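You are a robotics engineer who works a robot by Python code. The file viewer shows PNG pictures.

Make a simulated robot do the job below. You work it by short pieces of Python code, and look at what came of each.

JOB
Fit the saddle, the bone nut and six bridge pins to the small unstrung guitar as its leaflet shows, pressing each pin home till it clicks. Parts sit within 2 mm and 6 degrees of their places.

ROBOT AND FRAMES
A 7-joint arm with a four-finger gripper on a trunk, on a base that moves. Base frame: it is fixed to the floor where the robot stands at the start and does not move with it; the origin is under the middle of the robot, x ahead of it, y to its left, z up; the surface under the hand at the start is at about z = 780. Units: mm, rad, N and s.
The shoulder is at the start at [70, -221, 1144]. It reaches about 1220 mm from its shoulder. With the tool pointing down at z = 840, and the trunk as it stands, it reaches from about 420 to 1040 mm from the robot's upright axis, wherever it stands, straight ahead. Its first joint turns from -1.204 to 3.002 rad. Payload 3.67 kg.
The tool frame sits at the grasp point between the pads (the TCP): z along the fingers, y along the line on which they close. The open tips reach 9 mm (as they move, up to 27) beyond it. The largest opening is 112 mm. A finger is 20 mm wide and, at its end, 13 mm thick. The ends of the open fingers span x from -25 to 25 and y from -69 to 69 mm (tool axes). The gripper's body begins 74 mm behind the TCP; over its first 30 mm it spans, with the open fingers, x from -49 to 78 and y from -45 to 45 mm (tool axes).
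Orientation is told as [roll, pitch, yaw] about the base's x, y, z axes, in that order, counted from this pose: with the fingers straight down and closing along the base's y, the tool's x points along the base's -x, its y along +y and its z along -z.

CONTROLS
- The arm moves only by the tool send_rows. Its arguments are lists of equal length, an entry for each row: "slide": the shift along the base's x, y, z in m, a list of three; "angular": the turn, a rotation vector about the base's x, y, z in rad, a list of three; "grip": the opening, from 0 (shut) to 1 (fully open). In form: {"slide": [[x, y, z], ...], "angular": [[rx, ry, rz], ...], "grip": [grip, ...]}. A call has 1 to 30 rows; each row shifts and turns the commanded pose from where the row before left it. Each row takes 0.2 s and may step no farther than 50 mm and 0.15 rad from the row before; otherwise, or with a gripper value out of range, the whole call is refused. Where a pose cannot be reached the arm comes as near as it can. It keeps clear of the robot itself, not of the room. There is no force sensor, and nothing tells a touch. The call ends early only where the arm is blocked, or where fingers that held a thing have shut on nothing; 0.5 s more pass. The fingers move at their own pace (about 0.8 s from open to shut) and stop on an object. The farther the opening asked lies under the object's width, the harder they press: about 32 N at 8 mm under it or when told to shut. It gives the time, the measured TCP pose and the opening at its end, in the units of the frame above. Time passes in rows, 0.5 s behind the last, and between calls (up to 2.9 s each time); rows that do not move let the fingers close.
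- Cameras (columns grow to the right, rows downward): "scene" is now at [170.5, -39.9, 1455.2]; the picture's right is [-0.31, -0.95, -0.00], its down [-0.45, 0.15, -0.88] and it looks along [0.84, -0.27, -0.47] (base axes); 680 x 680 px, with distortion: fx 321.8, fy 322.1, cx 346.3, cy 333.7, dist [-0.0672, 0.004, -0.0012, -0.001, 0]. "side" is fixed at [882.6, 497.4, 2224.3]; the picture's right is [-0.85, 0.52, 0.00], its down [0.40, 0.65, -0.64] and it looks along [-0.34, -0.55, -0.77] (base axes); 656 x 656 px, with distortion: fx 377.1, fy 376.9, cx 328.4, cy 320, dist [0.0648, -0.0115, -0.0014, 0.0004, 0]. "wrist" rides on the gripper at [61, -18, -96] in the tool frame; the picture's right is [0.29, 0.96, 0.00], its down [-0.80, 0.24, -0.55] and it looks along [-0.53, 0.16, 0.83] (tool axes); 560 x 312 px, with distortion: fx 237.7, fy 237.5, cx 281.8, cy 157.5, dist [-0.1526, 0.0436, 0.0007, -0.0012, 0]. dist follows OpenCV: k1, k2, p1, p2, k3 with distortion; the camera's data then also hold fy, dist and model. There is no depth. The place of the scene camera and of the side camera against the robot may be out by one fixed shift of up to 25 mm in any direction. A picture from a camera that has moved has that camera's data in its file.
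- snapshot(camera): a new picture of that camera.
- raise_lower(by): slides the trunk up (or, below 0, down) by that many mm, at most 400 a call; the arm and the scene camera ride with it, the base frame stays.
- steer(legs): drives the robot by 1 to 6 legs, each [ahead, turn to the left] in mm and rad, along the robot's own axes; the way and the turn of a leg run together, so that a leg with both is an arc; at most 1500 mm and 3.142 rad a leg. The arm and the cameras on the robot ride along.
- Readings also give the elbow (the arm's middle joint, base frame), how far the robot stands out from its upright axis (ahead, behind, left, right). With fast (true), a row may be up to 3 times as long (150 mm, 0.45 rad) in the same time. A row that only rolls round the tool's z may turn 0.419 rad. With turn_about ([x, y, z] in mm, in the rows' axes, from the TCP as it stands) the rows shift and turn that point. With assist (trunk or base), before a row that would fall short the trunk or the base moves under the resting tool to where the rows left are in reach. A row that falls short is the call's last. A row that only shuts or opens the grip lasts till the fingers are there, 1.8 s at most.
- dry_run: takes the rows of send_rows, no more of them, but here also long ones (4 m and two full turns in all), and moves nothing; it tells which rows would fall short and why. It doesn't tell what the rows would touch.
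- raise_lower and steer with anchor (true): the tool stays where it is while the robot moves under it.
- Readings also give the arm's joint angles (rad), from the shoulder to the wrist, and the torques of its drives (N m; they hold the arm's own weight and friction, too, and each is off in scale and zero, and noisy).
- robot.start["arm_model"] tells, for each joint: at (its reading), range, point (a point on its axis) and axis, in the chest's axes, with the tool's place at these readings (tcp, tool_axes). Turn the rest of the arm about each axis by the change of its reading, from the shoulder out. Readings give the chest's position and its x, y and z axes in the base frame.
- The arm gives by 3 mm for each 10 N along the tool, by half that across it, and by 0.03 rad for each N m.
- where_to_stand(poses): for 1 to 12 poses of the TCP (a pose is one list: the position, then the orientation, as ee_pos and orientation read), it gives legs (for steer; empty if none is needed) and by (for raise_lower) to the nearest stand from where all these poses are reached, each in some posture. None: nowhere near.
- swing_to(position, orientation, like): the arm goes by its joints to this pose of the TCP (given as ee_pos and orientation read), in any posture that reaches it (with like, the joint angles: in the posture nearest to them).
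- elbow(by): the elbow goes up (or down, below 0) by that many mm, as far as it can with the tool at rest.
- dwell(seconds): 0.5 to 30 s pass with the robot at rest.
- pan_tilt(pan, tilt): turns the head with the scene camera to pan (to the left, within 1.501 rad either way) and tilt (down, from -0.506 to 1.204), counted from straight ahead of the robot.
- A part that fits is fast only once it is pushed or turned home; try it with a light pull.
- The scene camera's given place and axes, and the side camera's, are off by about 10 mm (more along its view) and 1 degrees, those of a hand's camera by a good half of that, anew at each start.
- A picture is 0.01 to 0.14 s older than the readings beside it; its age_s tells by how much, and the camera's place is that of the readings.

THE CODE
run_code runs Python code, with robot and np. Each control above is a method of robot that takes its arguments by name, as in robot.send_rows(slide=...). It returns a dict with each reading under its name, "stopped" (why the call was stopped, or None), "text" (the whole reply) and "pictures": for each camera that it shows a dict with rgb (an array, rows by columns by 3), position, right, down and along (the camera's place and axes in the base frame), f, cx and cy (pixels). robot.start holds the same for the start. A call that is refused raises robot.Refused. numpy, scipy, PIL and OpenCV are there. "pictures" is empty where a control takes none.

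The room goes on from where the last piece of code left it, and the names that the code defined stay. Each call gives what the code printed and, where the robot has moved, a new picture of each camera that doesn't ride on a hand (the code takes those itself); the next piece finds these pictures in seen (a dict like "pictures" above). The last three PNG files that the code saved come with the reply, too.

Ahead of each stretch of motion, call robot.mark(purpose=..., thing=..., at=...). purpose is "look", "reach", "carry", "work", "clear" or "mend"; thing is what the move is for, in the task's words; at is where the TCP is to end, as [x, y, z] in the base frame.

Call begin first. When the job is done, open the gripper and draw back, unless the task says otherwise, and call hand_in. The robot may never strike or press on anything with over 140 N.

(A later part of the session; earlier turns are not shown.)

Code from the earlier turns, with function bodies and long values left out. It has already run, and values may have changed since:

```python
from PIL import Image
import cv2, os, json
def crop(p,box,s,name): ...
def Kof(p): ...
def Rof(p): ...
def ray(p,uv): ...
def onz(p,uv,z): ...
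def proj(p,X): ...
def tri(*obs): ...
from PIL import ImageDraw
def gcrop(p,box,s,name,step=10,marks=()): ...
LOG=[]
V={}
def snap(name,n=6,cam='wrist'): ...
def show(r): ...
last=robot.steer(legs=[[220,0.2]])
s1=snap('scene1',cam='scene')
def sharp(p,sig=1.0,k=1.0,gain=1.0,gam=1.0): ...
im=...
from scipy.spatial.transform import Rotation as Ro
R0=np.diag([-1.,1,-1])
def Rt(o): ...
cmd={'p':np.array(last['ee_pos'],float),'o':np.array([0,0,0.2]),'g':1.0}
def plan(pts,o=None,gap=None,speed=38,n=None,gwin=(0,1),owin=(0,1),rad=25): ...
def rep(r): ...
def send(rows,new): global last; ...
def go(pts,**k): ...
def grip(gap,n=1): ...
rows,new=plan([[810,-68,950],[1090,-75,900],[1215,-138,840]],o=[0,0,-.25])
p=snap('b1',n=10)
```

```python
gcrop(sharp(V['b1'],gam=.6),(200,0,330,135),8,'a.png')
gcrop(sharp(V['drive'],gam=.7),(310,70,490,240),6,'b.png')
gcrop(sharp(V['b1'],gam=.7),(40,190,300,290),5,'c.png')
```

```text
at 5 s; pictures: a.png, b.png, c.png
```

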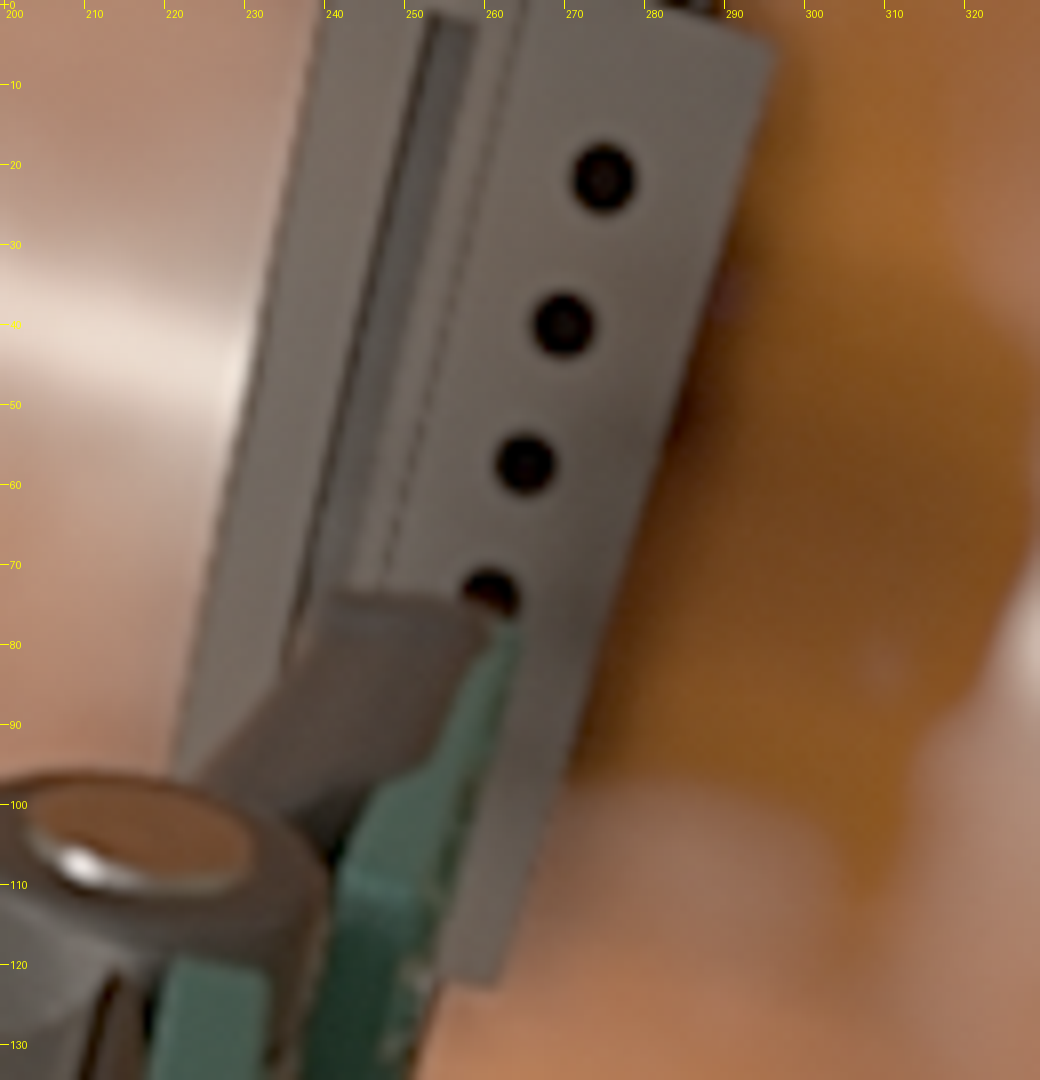

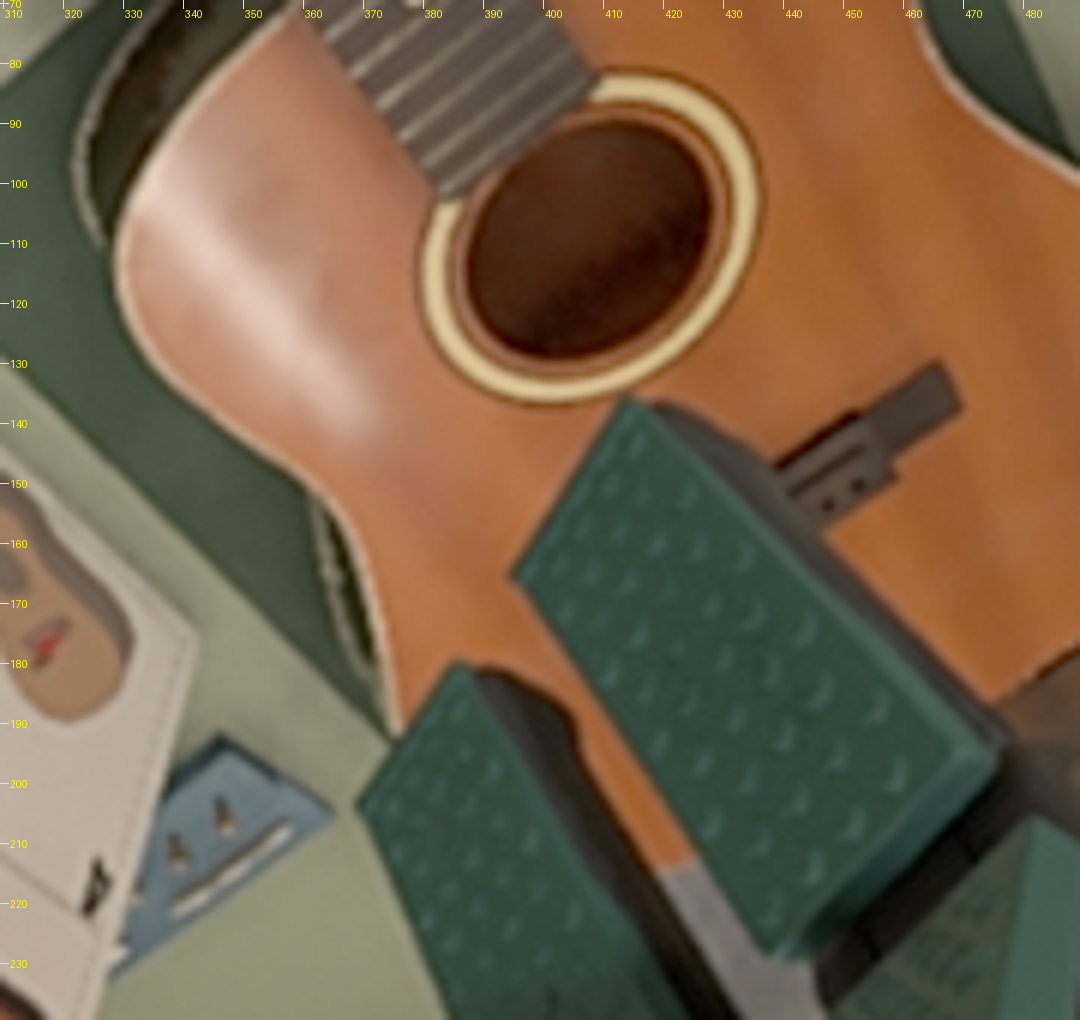

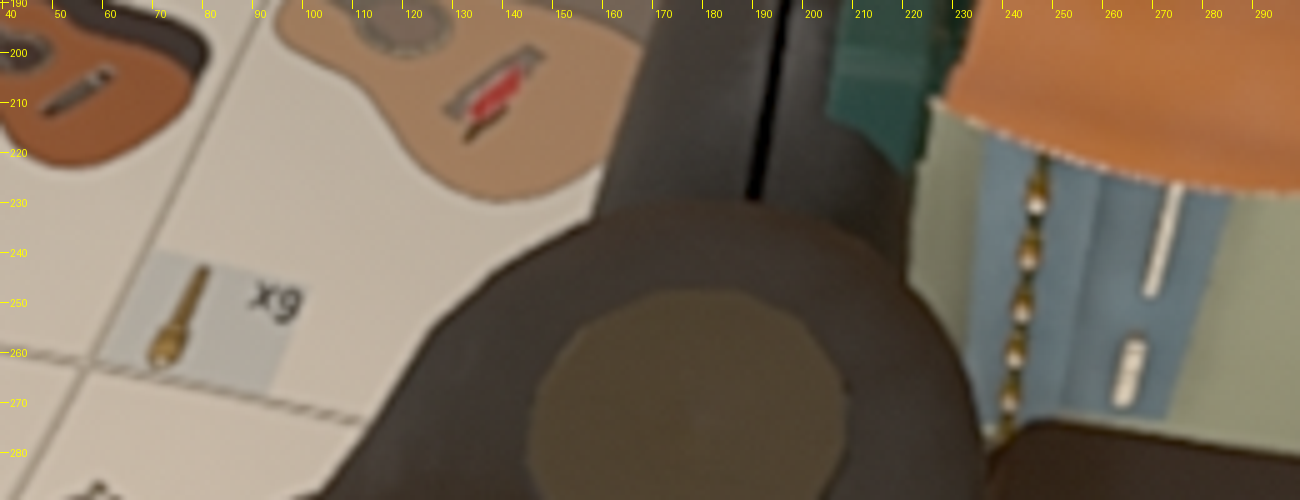

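```python
b1,dr=V['b1'],V['drive']
print('h0',tri((b1,(275,21.7)),(dr,(452.6,150.5))))
print('h1',tri((b1,(270,40.1)),(dr,(447.5,153.6))))
print('sad far',tri((b1,(269.5,248.7)),(dr,(338,221.6))))
print('pin1',tri((b1,(245,241)),(dr,(339.3,213.5))),'pin0',tri((b1,(246.6,231)),(dr,(347,207.5))))
for z in (860,865,870,875,880):
    H=np.array([onz(b1,uv,z) for uv in [(275,21.7),(270,40.1),(265.2,57.5),(260.8,74)]]);d=H[3]-H[0];print(z,H[0],np.linalg.norm(np.diff(H,axis=0),axis=1),np.arctan2(d[1],d[0]))
def toolcam(p):
    R=Rt(p['ori']);q=dict(p);q['position']=R.T@(p['position']-p['ee'])
    for k in('right','down','along'):q[k]=R.T@p[k]
    return q
tc=toolcam(b1)
def ony(p,uv,y):
    o,d=ray(p,uv); return o+d*(y-o[1])/d[1]
for uv in [(348,104),(334,135),(326.5,149.5),(315.5,175)]: print(ony(tc,uv,22.15))
for uv in [(413.5,135.5),(394.5,165),(385.5,179.5),(368.8,203.5)]: print(ony(tc,uv,56))
gcrop(sharp(V['b1'],gam=.6),(300,90,420,240),8,'a.png')
```

```text
h0 (array([767.31, -75.48, 880.18]), [2.21, 2.21])
h1 (array([778.08, -78.88, 879.75]), [2.28, 2.28])
sad far (array([1109.79,  -94.47,  798.04]), [0.98, 0.98])
pin1 (array([1063.78, -128.85,  817.66]), [0.1, 0.1]) pin0 (array([1036.65, -123.97,  818.7 ]), [1.09, 1.09])
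860 [770.55 -76.17 860.  ] [12.72 12.68 12.66] -0.30125019198948827
865 [770.29 -76.03 865.  ] [12.37 12.33 12.31] -0.3012501919894885
870 [770.04 -75.89 870.  ] [12.01 11.97 11.96] -0.30125019198948816
875 [769.79 -75.75 875.  ] [11.66 11.62 11.6 ] -0.30125019198948894
880 [769.54 -75.62 880.  ] [11.3  11.27 11.25] -0.3012501919894882
[32.19 22.15  7.32]
[15.45 22.15  6.78]
[ 6.16 22.15  7.57]
[-9.87 22.15  6.  ]
[30.33 56.   -0.94]
[12.53 56.   -1.06]
[ 3.12 56.   -1.55]
[-15.11  56.    -1.43]
at 5 s; pictures: a.png
```

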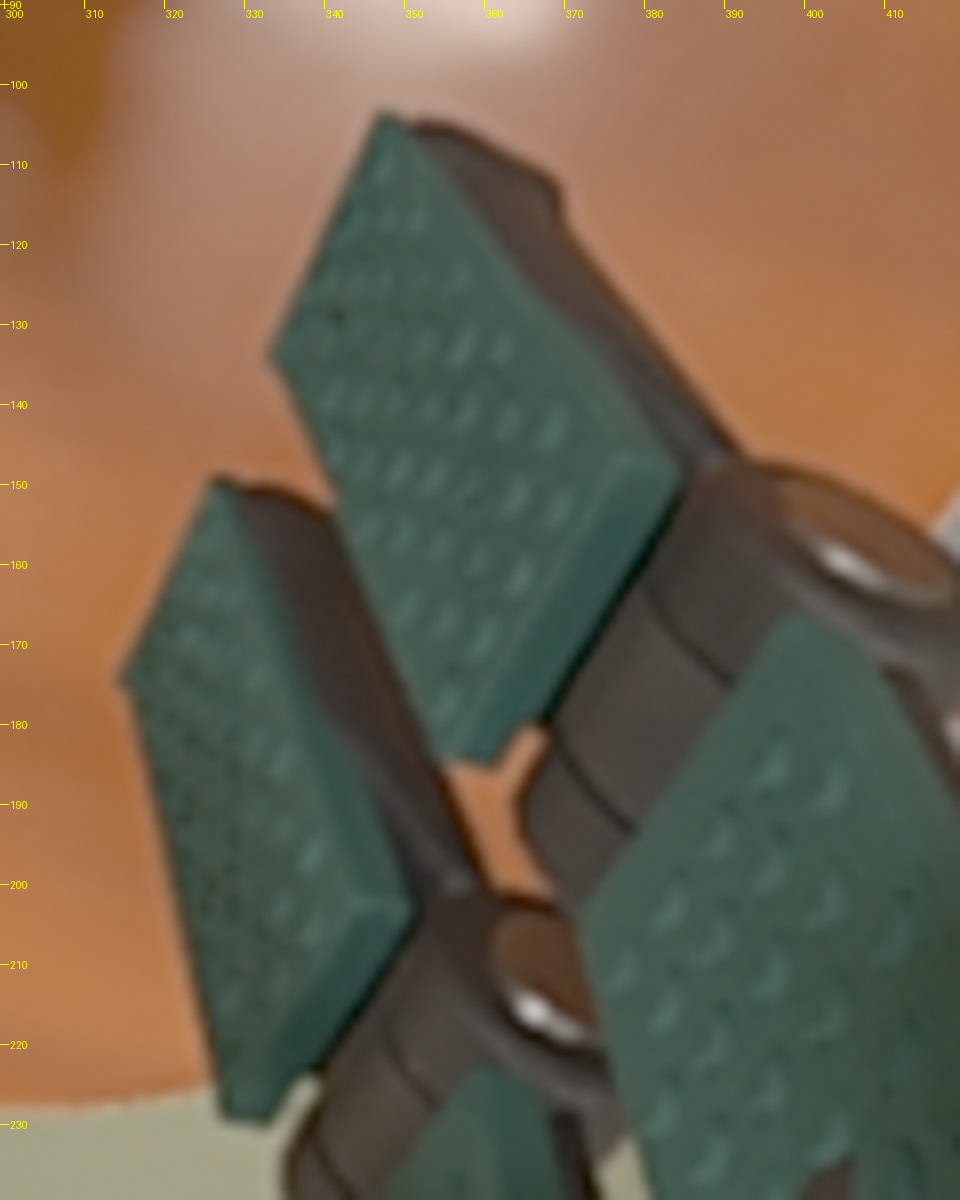

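```python
robot.mark(purpose='reach',thing='saddle',at=[1068,-91,880])
go([[1030,-87,940],[1068,-91,880]],o=[0,0,-0.18],gap=26,rad=50)
p=snap('t1',n=10); crop(p,(0,0,560,312),2,'a.png'); print(p['position'],Rt(p['ori']).T@(p['position']-p['ee']),Rt(cmd['o']).T@(p['position']-cmd['p'])); show(last)
gcrop(sharp(p,gam=.7),(190,0,380,200),6,'b.png')
```

```text
t 7.7 stop None ee [1067.5, -88.8, 879.3] [-0.001, 0.002, -0.18] gap 26.4 | cmd [1068.  -91.  880.] err [-0.5  2.2 -0.7] tq [35.43, 0.13, -4.91, -15.82, -0.13, 0.15, -0.4]
[1005.2  -95.6  975. ] [ 60.27 -17.94 -95.56] [ 60.96 -15.77 -95.  ]
{'stopped': None, 'time_s': 7.7, 'ee_pos': [1067.5, -88.8, 879.3], 'orientation': [-0.001, 0.002, -0.18], 'finger_gap': 26.4, 'joint angles': [2.258, -0.136, -0.251, 1.63, 0.436, -0.705, -0.017], 'joint torques': [35.43, 0.13, -4.91, -15.82, -0.13, 0.15, -0.4], 'elbow': [734.7, -36.1, 1444.8], 'robot x, y, heading': [221.0, 23.9, 0.199], 'chest position': [223.4, 21.2, 1145.2]}
at 8 s; pictures: scene, side, a.png, b.png
```

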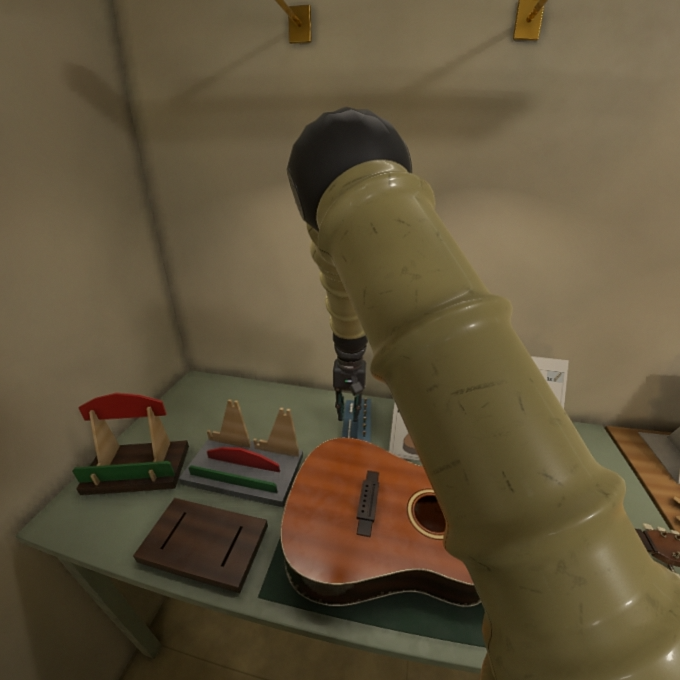

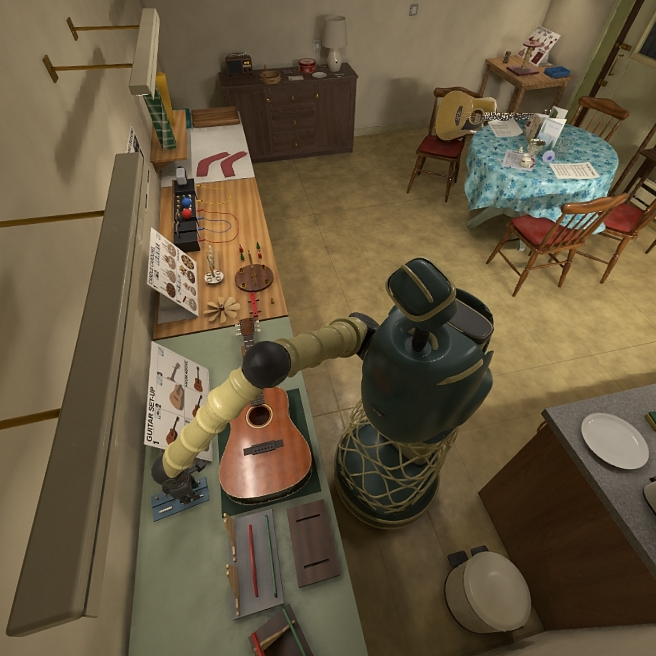

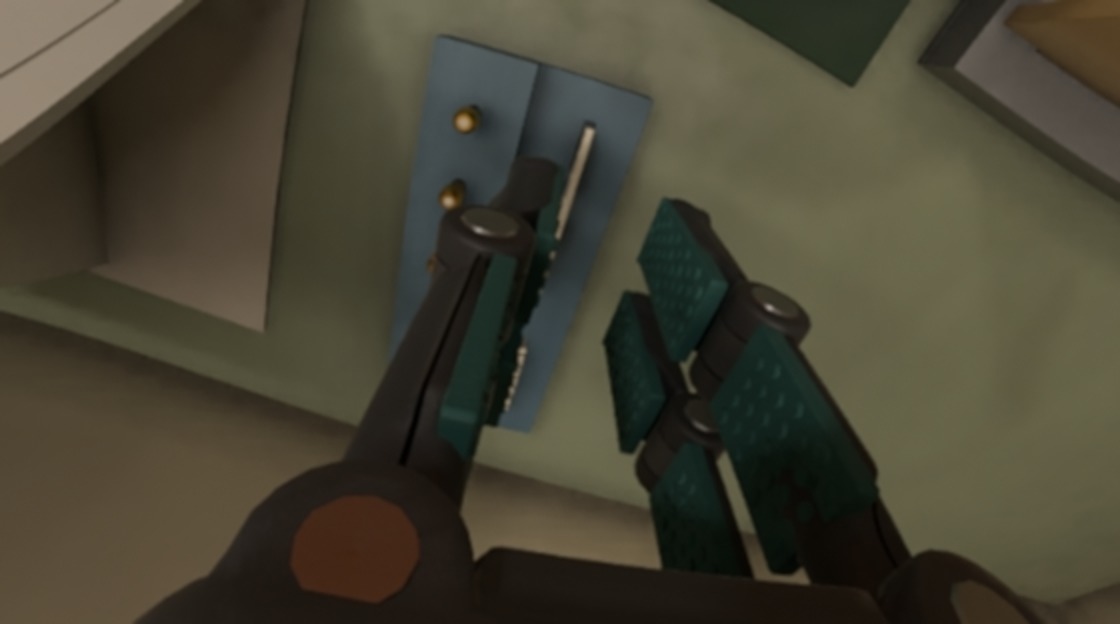

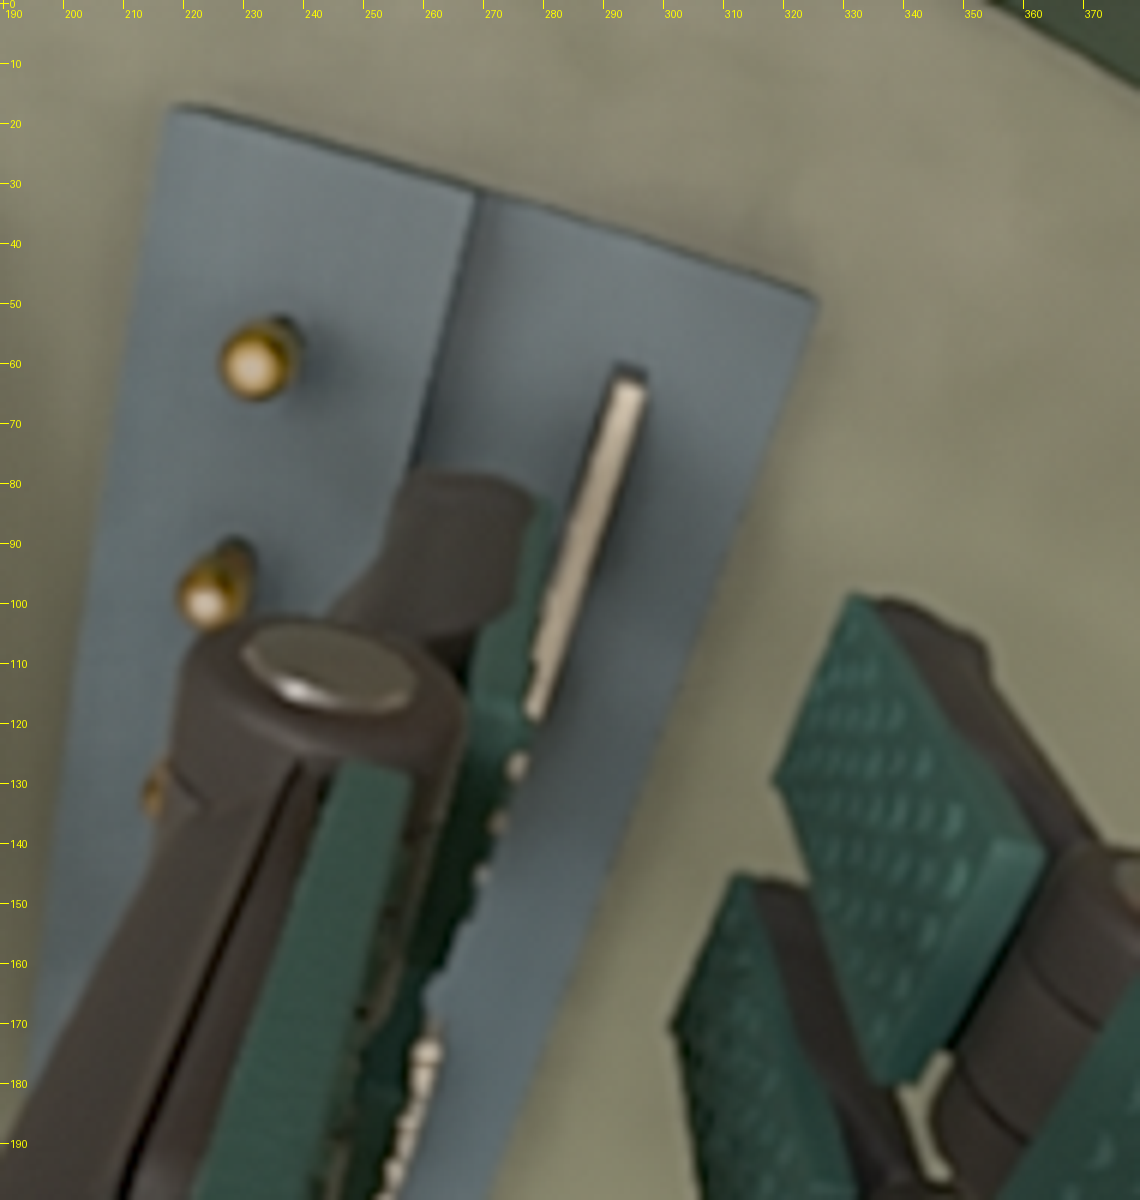

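```python
for k,o in (('b1',[0,0,-.3]),('t1',[0,0,-.18]),('drive',[0,0,.2]),('start',[0,0,0])):
    p=V[k];print(k,np.round(Ro.from_matrix(Rt(o).T@Rof(p)).as_rotvec(),4).tolist(),np.round(Ro.from_matrix(Rt(p['ori']).T@Rof(p)).as_rotvec(),4).tolist())
gcrop(sharp(V['drive'],gam=.6),(100,50,210,200),8,'a.png',step=5)
gcrop(sharp(V['drive'],gam=.6),(360,125,490,280),8,'b.png',step=5)
gcrop(sharp(V['t1'],gam=.6),(255,70,375,230),8,'c.png',step=5)
```

```text
b1 [-0.508, -0.379, 1.2352] [-0.5056, -0.3742, 1.2366]
t1 [-0.501, -0.3734, 1.2408] [-0.5031, -0.3745, 1.2406]
drive [-0.5075, -0.376, 1.2401] [-0.5058, -0.3763, 1.242]
start [-0.508, -0.3748, 1.2394] [-0.5066, -0.3734, 1.2408]
at 8 s; pictures: a.png, b.png, c.png
```

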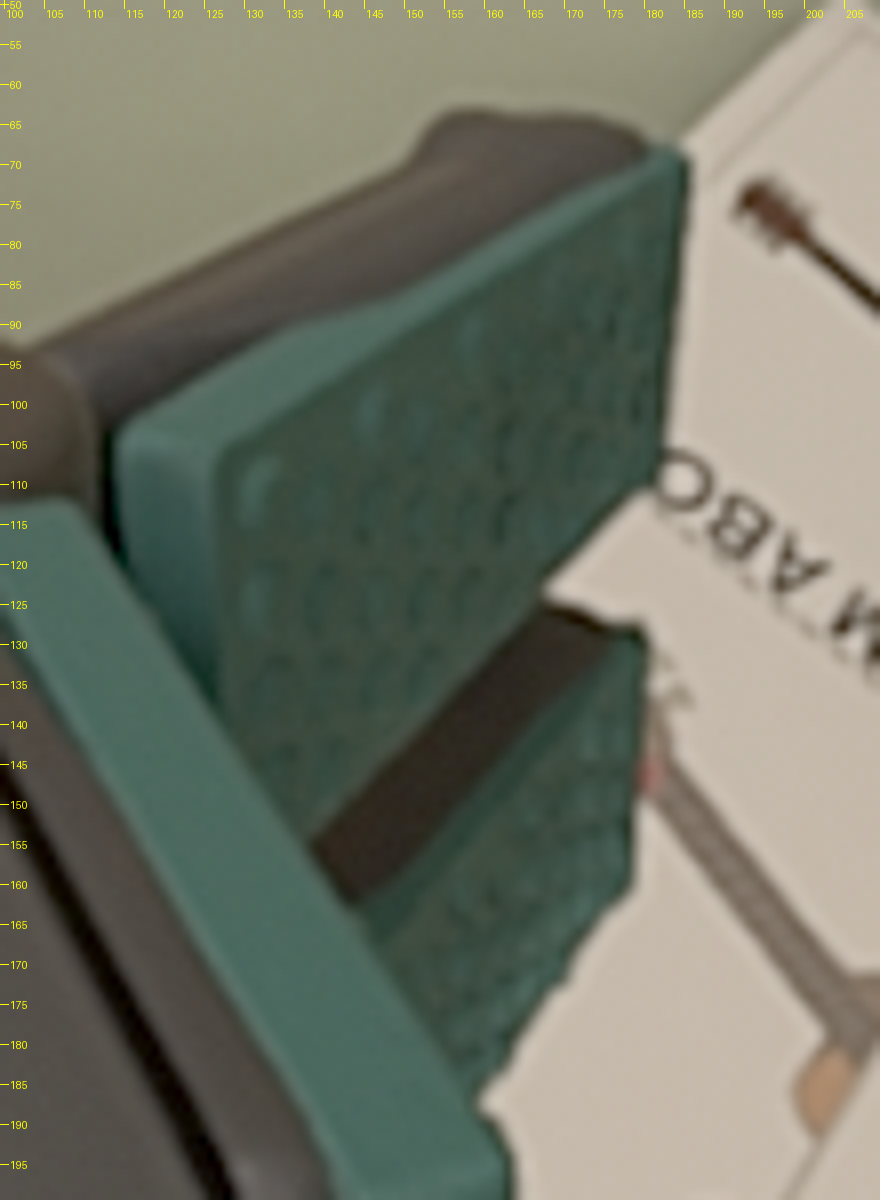

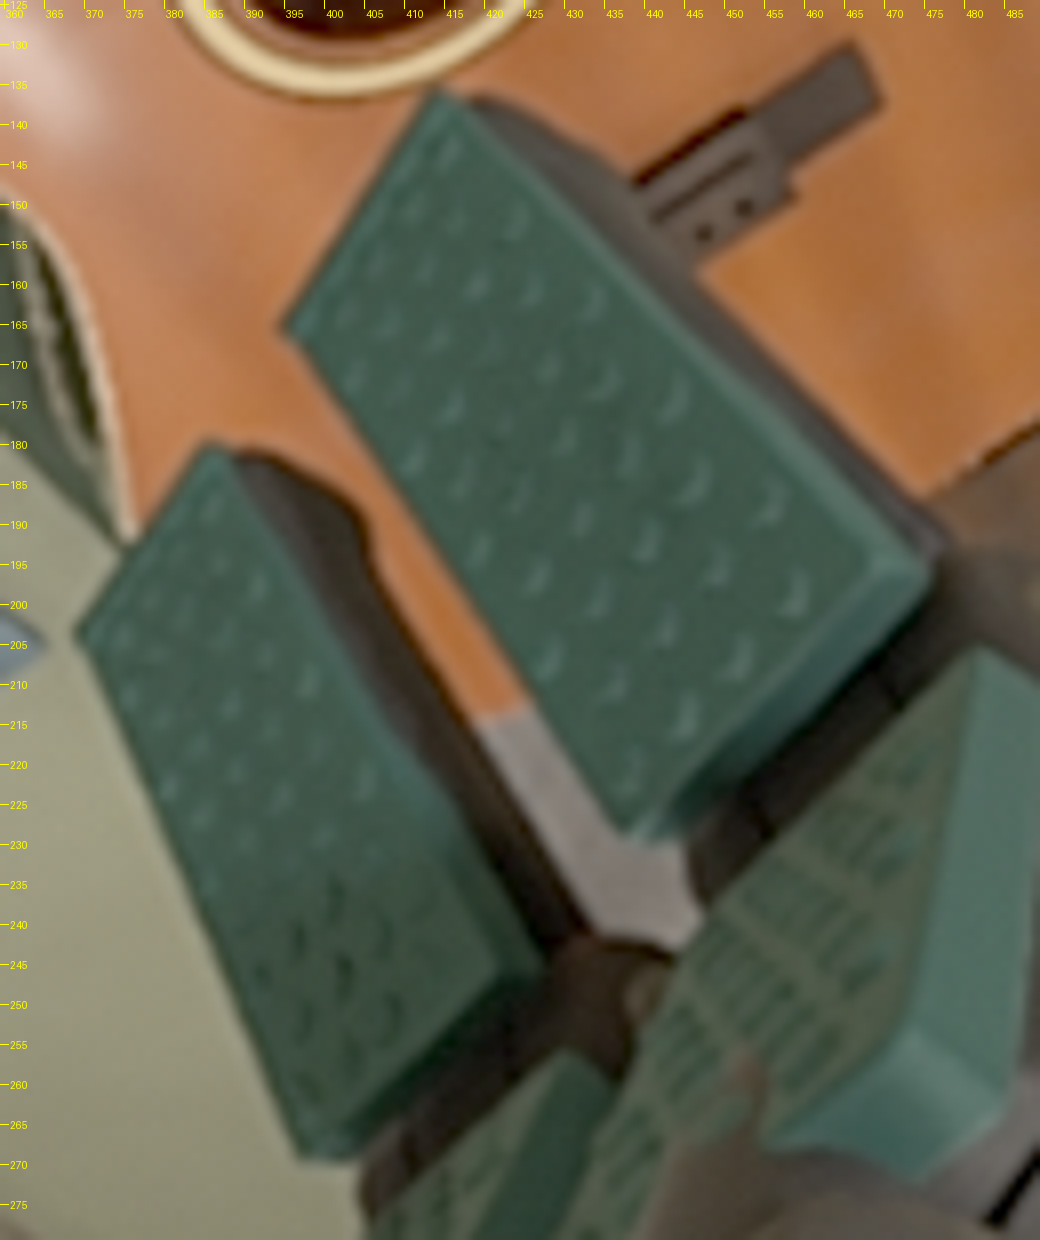

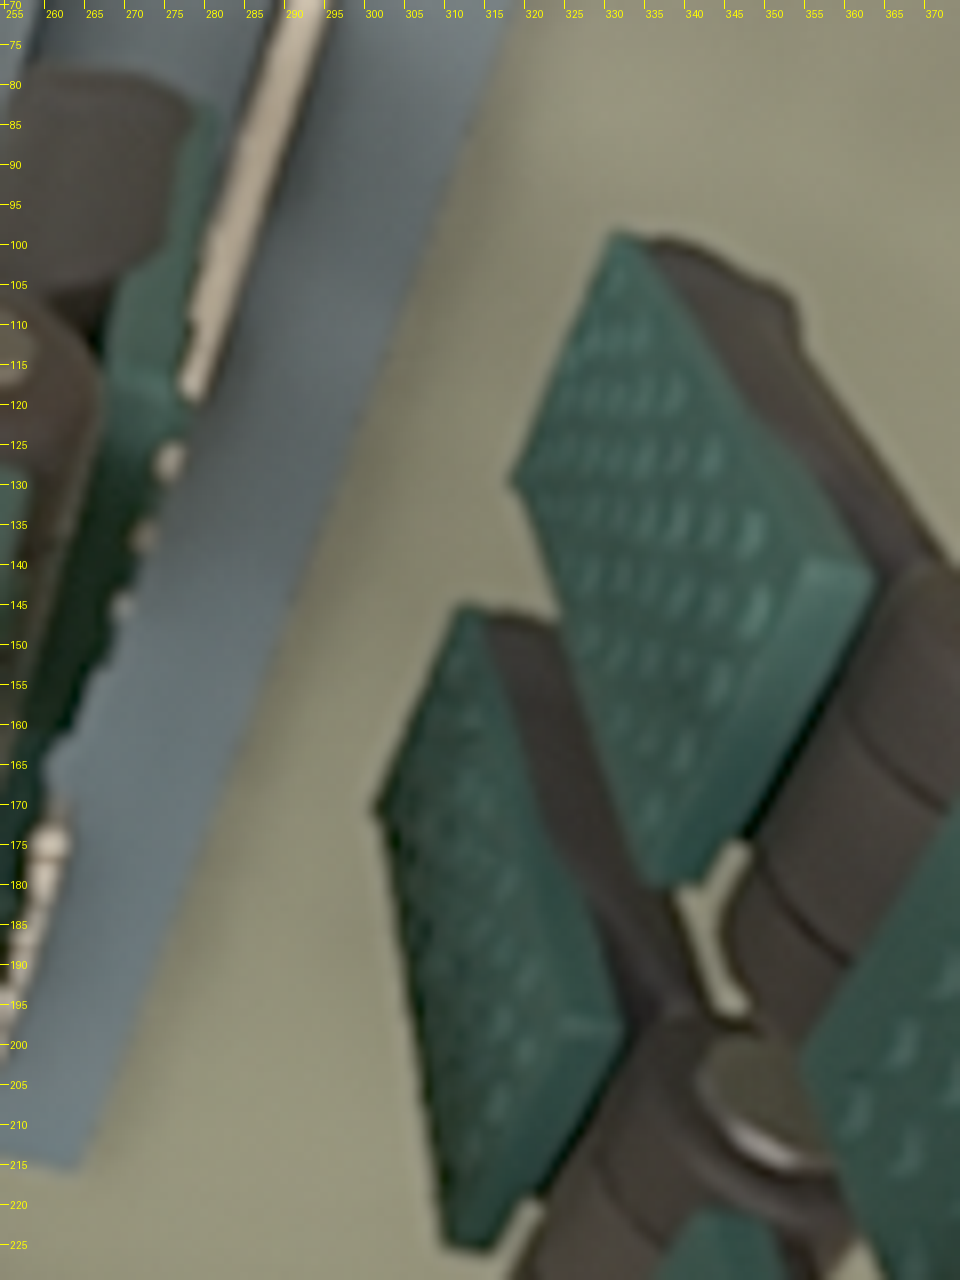

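```python
from scipy.optimize import least_squares
C0=np.array([60.7,-17.7,-95.6]); RC0=Ro.from_rotvec([-0.5053,-0.3746,1.240]).as_matrix()
Kw=Kof(V['b1']);Dw=np.array(V['b1']['dist'],float)
def pw(c):
    c=np.atleast_2d(c);x=c[:,0]/c[:,2];y=c[:,1]/c[:,2];r2=x*x+y*y;k=1+Dw[0]*r2+Dw[1]*r2*r2
    xd=x*k+2*Dw[2]*x*y+Dw[3]*(r2+2*x*x);yd=y*k+Dw[2]*(r2+2*y*y)+2*Dw[3]*x*y
    return np.c_[Kw[0,0]*xd+Kw[0,2],Kw[1,1]*yd+Kw[1,2]]
def toolpose(p):
    R=Rof(p)@RC0.T; return np.array(p['position'])-R@C0,R
FING={112:{1:[(413.3,135.2),(394.3,165.4),(385.2,179.2),(368.6,203.7)],-1:[(185.7,68.8),(182,109.5),(180.6,128.5),(178.6,160.5)]},
44.3:{1:[(347.2,103.2),(332.8,133.8),(326.2,149.0),(314.1,174.6)],-1:[(264.5,77.5)]},
26.4:{1:[(331.2,98.2),(318,129.5),(311.8,144.8),(301,170.6)],-1:[(281.7,82.8)]}}
OBS={'h0':{'b1':(275,21.7),'drive':(452.6,150.5)},'h1':{'b1':(270,40.1),'drive':(447.5,153.6)},
'sadfar':{'b1':(269.5,248.7),'drive':(338,221.6)},'sadnear':{'t1':(294.8,63.3),'drive':(357.8,207.6)},
'p0':{'t1':(231.5,61),'drive':(347,207.5),'b1':(246.6,231)},'p1':{'t1':(223.8,100.2),'drive':(339.3,213.5),'b1':(245,241.5)},
'trNR':{'t1':(217.7,17.3),'drive':(346.3,194.8)},'trNL':{'t1':(325.8,49.5),'drive':(365.3,205)},'trFL':{'t1':(264,216),'b1':(273,273.5)},
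'brNT':{'b1':(296.5,5.3),'drive':(459.3,148.8)}}
HE={}
def BA(verbose=True,sp=.3,sr=.001):
    views=sorted({v for o in OBS.values() for v in o}); names=[k for k in OBS if len(OBS[k])>1]; gaps=list(FING)
    TP={v:toolpose(V[v]) for v in views}
    X0=[HE['X'][k] if k in HE.get('X',{}) else tri(*[(V[v],uv[:2]) for v,uv in OBS[k].items()])[0] for k in names]
    x0=np.r_[np.zeros(6),24,5.5,0,[9 if g>100 else 24 for g in gaps],np.zeros(6*len(views)),np.ravel(X0)]
    ng=len(gaps);iv=9+ng;ix=iv+6*len(views)
    def res(x,det=False):
        C=C0+x[:3];RC=Ro.from_rotvec(x[3:6]).as_matrix()@RC0;a,b,dl=x[6:9]
        r=[x[:3]/5,x[3:6]/.01,[(a-24.5)/1,(b-5.5)/1,dl/.7,(x[9]-9)/.7]];D=[]
        for i,g in enumerate(gaps):
            for s,uvs in FING[g].items():
                pts=np.array([[xx,s*(g/2+dl),x[9+i]] for xx in (a,b,-b,-a)][:len(uvs)])
                e=pw((pts-C)@RC)-np.array(uvs);r.append(e.ravel()/.6);D.append((('F',g,s),e.ravel()))
        dv=x[iv:ix].reshape(-1,6);r.append((dv/np.array([sp]*3+[sr]*3)).ravel())
        Rs=Ro.from_rotvec(dv[:,3:]).as_matrix();cam={}
        for i,v in enumerate(views):
            R=Rs[i]@TP[v][1];cam[v]=(TP[v][0]+dv[i,:3]+R@C,R@RC)
        for j,k in enumerate(names):
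            X=x[ix+3*j:ix+3*j+3]
            for v,uv in OBS[k].items():
                e=pw((X-cam[v][0])@cam[v][1])[0]-uv[:2];r.append(e/(uv[2] if len(uv)>2 else .5));D.append(((k,v),e))
        return (D,cam) if det else np.concatenate(r)
    s=least_squares(res,x0,x_scale='jac',loss='soft_l1',f_scale=2);x=s.x
    sg=np.sqrt(np.diag(np.linalg.pinv(s.jac.T@s.jac)))
    D,cam=res(x,True)
    HE.update(C=C0+x[:3],RC=Ro.from_rotvec(x[3:6]).as_matrix()@RC0,X={k:x[ix+3*j:ix+3*j+3] for j,k in enumerate(names)},cam=cam,dv=dict(zip(views,x[iv:ix].reshape(-1,6))))
    print('cost',round(s.cost,1),'C',HE['C'],sg[:3],'rot mrad',x[3:6]*1e3,sg[3:6]*1e3,'a,b,d',x[6:9],'ztip',dict(zip(gaps,np.round(x[9:iv],2).tolist())))
    for j,k in enumerate(names):print(k,HE['X'][k],sg[ix+3*j:ix+3*j+3])
    for n,e in D:
        if np.abs(e).max()>(.6 if verbose else 1.2):print('  res',n,e)
    if verbose:
        for v in views:print(v,HE['dv'][v][:3],HE['dv'][v][3:]*1e3)
def W(name,fit=True):
    p=dict(V[name]);t,R=toolpose(p);c,Rc=(t+R@HE['C'],R@HE['RC'])
    if fit and name in HE['cam']: c,Rc=HE['cam'][name]
    p.update(position=c,right=Rc[:,0],down=Rc[:,1],along=Rc[:,2]);p['tR']=Rc@HE['RC'].T;p['tp']=c-p['tR']@HE['C'];return p
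def TC():
    p=dict(V['b1']);p.update(position=HE['C'],right=HE['RC'][:,0],down=HE['RC'][:,1],along=HE['RC'][:,2]);return p
BA()
```

```text
cost 7.4 C [ 57.44 -23.28 -93.35] [0.43 0.35 0.86] rot mrad [1.72 3.18 3.92] [2.58 3.33 1.49] a,b,d [24.85  5.17  0.49] ztip {112: 8.95, 44.3: 26.33, 26.4: 26.86}
h0 [770.3  -81.99 877.45] [0.54 0.45 2.1 ]
h1 [781.17 -85.38 876.8 ] [0.55 0.46 2.07]
sadfar [1114.1  -102.11  792.95] [2.21 1.   2.51]
sadnear [1041.08  -88.87  795.52] [0.77 0.56 3.36]
p0 [1040.21 -131.22  814.13] [0.62 0.56 1.89]
p1 [1068.07 -136.63  812.78] [0.86 0.64 2.1 ]
trNR [1015.43 -144.83  794.51] [0.6  0.81 2.62]
trNL [1030.04  -66.37  785.02] [0.68 0.86 3.6 ]
trFL [1213.45 -100.16  783.28] [4.84 0.72 4.61]
brNT [761.04 -68.91 874.91] [0.57 0.49 2.3 ]
  res ('F', 44.3, -1) [0.   0.77]
  res ('trNR', 'drive') [ 0.83 -0.41]
b1 [-0.13  0.07  0.  ] [0.07 0.06 0.07]
drive [ 0.05  0.02 -0.04] [-0.04  0.07 -0.23]
t1 [ 0.08 -0.09  0.04] [-0.08 -0.07  0.19]
at 8 s; pictures: none, as the robot has not moved
```

```python
for k in('b1','t1'): print(toolpose(V[k])[0])
cmd['p']=cmd['p']+np.array([0,2.0,-0.8])  # offset between my book-keeping and the robot's aim
robot.mark(purpose='reach',thing='saddle',at=[1077.6,-95.5,836])
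go([[1077.6,-95.5,836]],o=[0,0,-0.18],speed=16)
def look(name,n=10):
    p=snap(name,n=n);t,R=toolpose(p);print(name,'campose tcp',t,'-cmd',t-cmd['p'],'rot mrad',Ro.from_matrix(R@Rt(cmd['o']).T).as_rotvec()*1e3);p['cmd']=cmd['p'].copy();return p
p=look('t2'); crop(p,(0,0,560,312),2,'a.png')
gcrop(sharp(p,gam=.7),(180,0,380,230),5,'b.png')
```

```text
[825.17 -72.3  944.2 ]
[1067.73  -89.26  879.15]
t 9.6 stop None ee [1078.0, -95.6, 837.2] [-0.001, 0.0, -0.18] gap 26.4 | cmd [1077.6  -95.5  836. ] err [ 0.4 -0.1  1.2] tq [36.24, -0.17, -5.35, -15.6, -0.29, 0.16, -0.37]
t2 campose tcp [1078.18  -96.02  837.24] -cmd [ 0.58 -0.52  1.24] rot mrad [-2.59  2.35 -1.89]
at 10 s; pictures: scene, side, a.png, b.png
```

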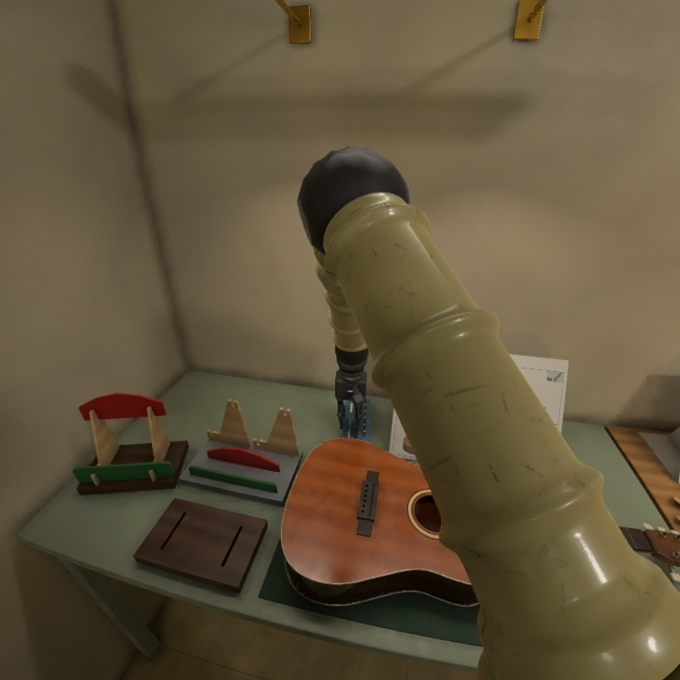

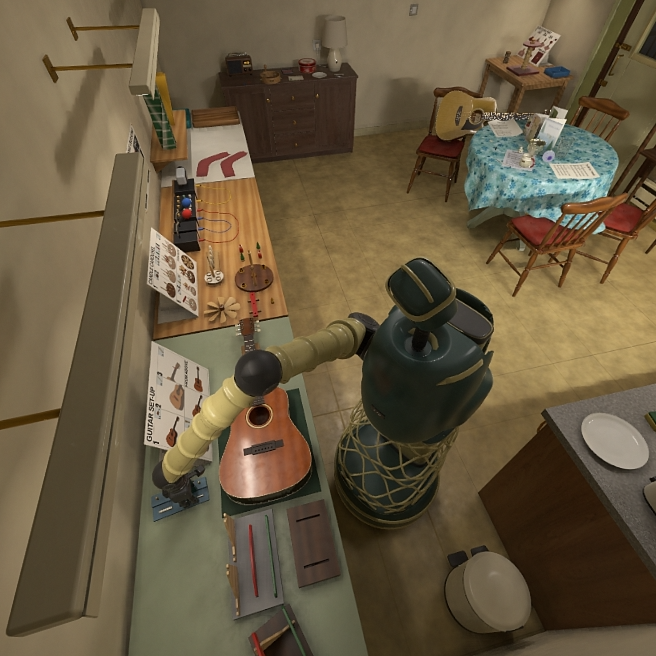

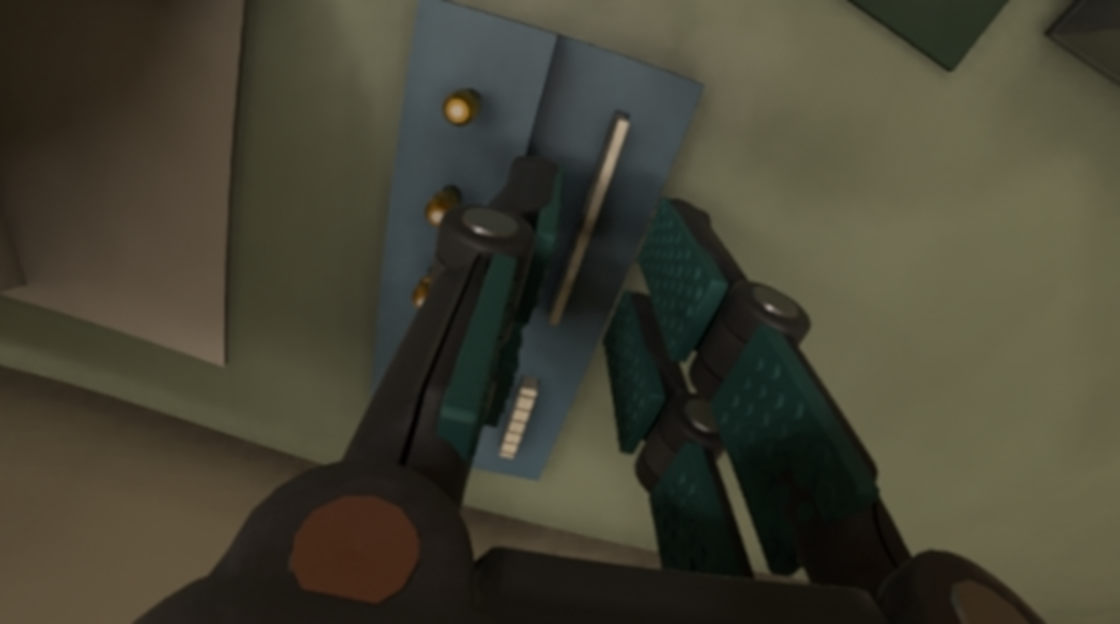

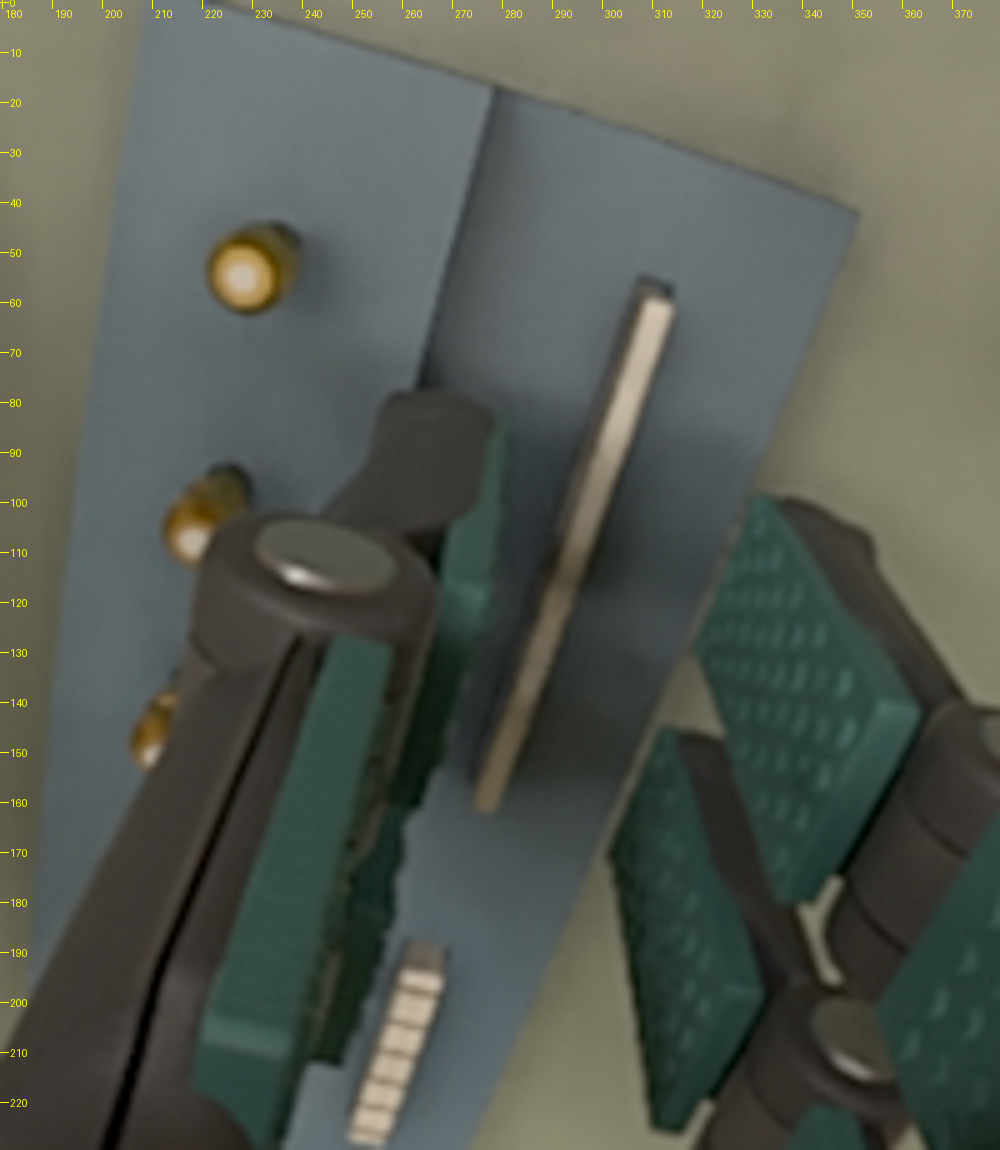

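```python
def patch(p,uv,h=12,s=14,marks=(),label=''):
    u0,v0=int(round(uv[0]))-h,int(round(uv[1]))-h
    f=np.pad(p['f32'],((80,80),(80,80),(0,0)),mode='edge')[v0+80:v0+81+2*h,u0+80:u0+81+2*h]
    lo,hi=f.min(),f.max();f=(255*((f-lo)/(hi-lo))**.8).astype(np.uint8)
    im=Image.fromarray(f).resize((f.shape[1]*s,f.shape[0]*s),Image.BICUBIC);d=ImageDraw.Draw(im)
    for u in range(u0,u0+2*h+1):
        x=(u-u0+.5)*s;d.line([(x,0),(x,7 if u%5==0 else 3)],fill='yellow')
        if u%5==0:d.text((x-8,8),str(u),fill='yellow')
    for v in range(v0,v0+2*h+1):
        y=(v-v0+.5)*s;d.line([(0,y),(7 if v%5==0 else 3,y)],fill='yellow')
        if v%5==0:d.text((9,y-5),str(v),fill='yellow')
    for m in marks:
        x=(m[0]-u0+.5)*s;y=(m[1]-v0+.5)*s;d.line([(x-5,y),(x+5,y)],fill='red');d.line([(x,y-5),(x,y+5)],fill='red')
    d.text((40,im.height-14),label,fill='cyan');return im
def montage(ims,name,cols=4):
    w_,h_=ims[0].size;rows=-(-len(ims)//cols);M=Image.new('RGB',(min(cols,len(ims))*(w_+3),rows*(h_+3)))
    for i,im in enumerate(ims):M.paste(im,((i%cols)*(w_+3),(i//cols)*(h_+3)))
    M.save(name)
def showobs(keys,name,views=None):
    montage([patch(V[v],uv,10,14,[uv],f'{k} {v} {uv[0]:.1f},{uv[1]:.1f}') for k in keys for v,uv in OBS[k].items() if views is None or v in views],name)
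OBS['sadfar']['t2']=(276.7,161.8);OBS['sadnear']['t2']=(311.8,59);OBS['p0']['t2']=(228,54.8);OBS['trNL']['t2']=(351.8,42);OBS['trFL']['t2']=(268.5,239.3)
OBS['nutfar']={'t2':(252.8,228.5),'b1':(264,271.3)};OBS['nutnear']={'t2':(264.7,193.5),'b1':(266.8,257.3)}
OBS['step']={'t1':(268.8,31.5),'t2':(278.6,17)}
OBS['mat']={'t1':(426.5,43),'t2':(475.5,35.5)};OBS['leafc']={'t1':(132,165.7),'t2':(112,182.3)}
showobs(['sadfar','sadnear','trFL','nutfar','nutnear'],'a.png');showobs(['p0','trNL','step','mat','leafc','p1'],'b.png')
montage([patch(V['t2'],(259,208),26,12),patch(V['t2'],(305,72),26,12)],'c.png')
```

```text
at 10 s; pictures: a.png, b.png, c.png
```

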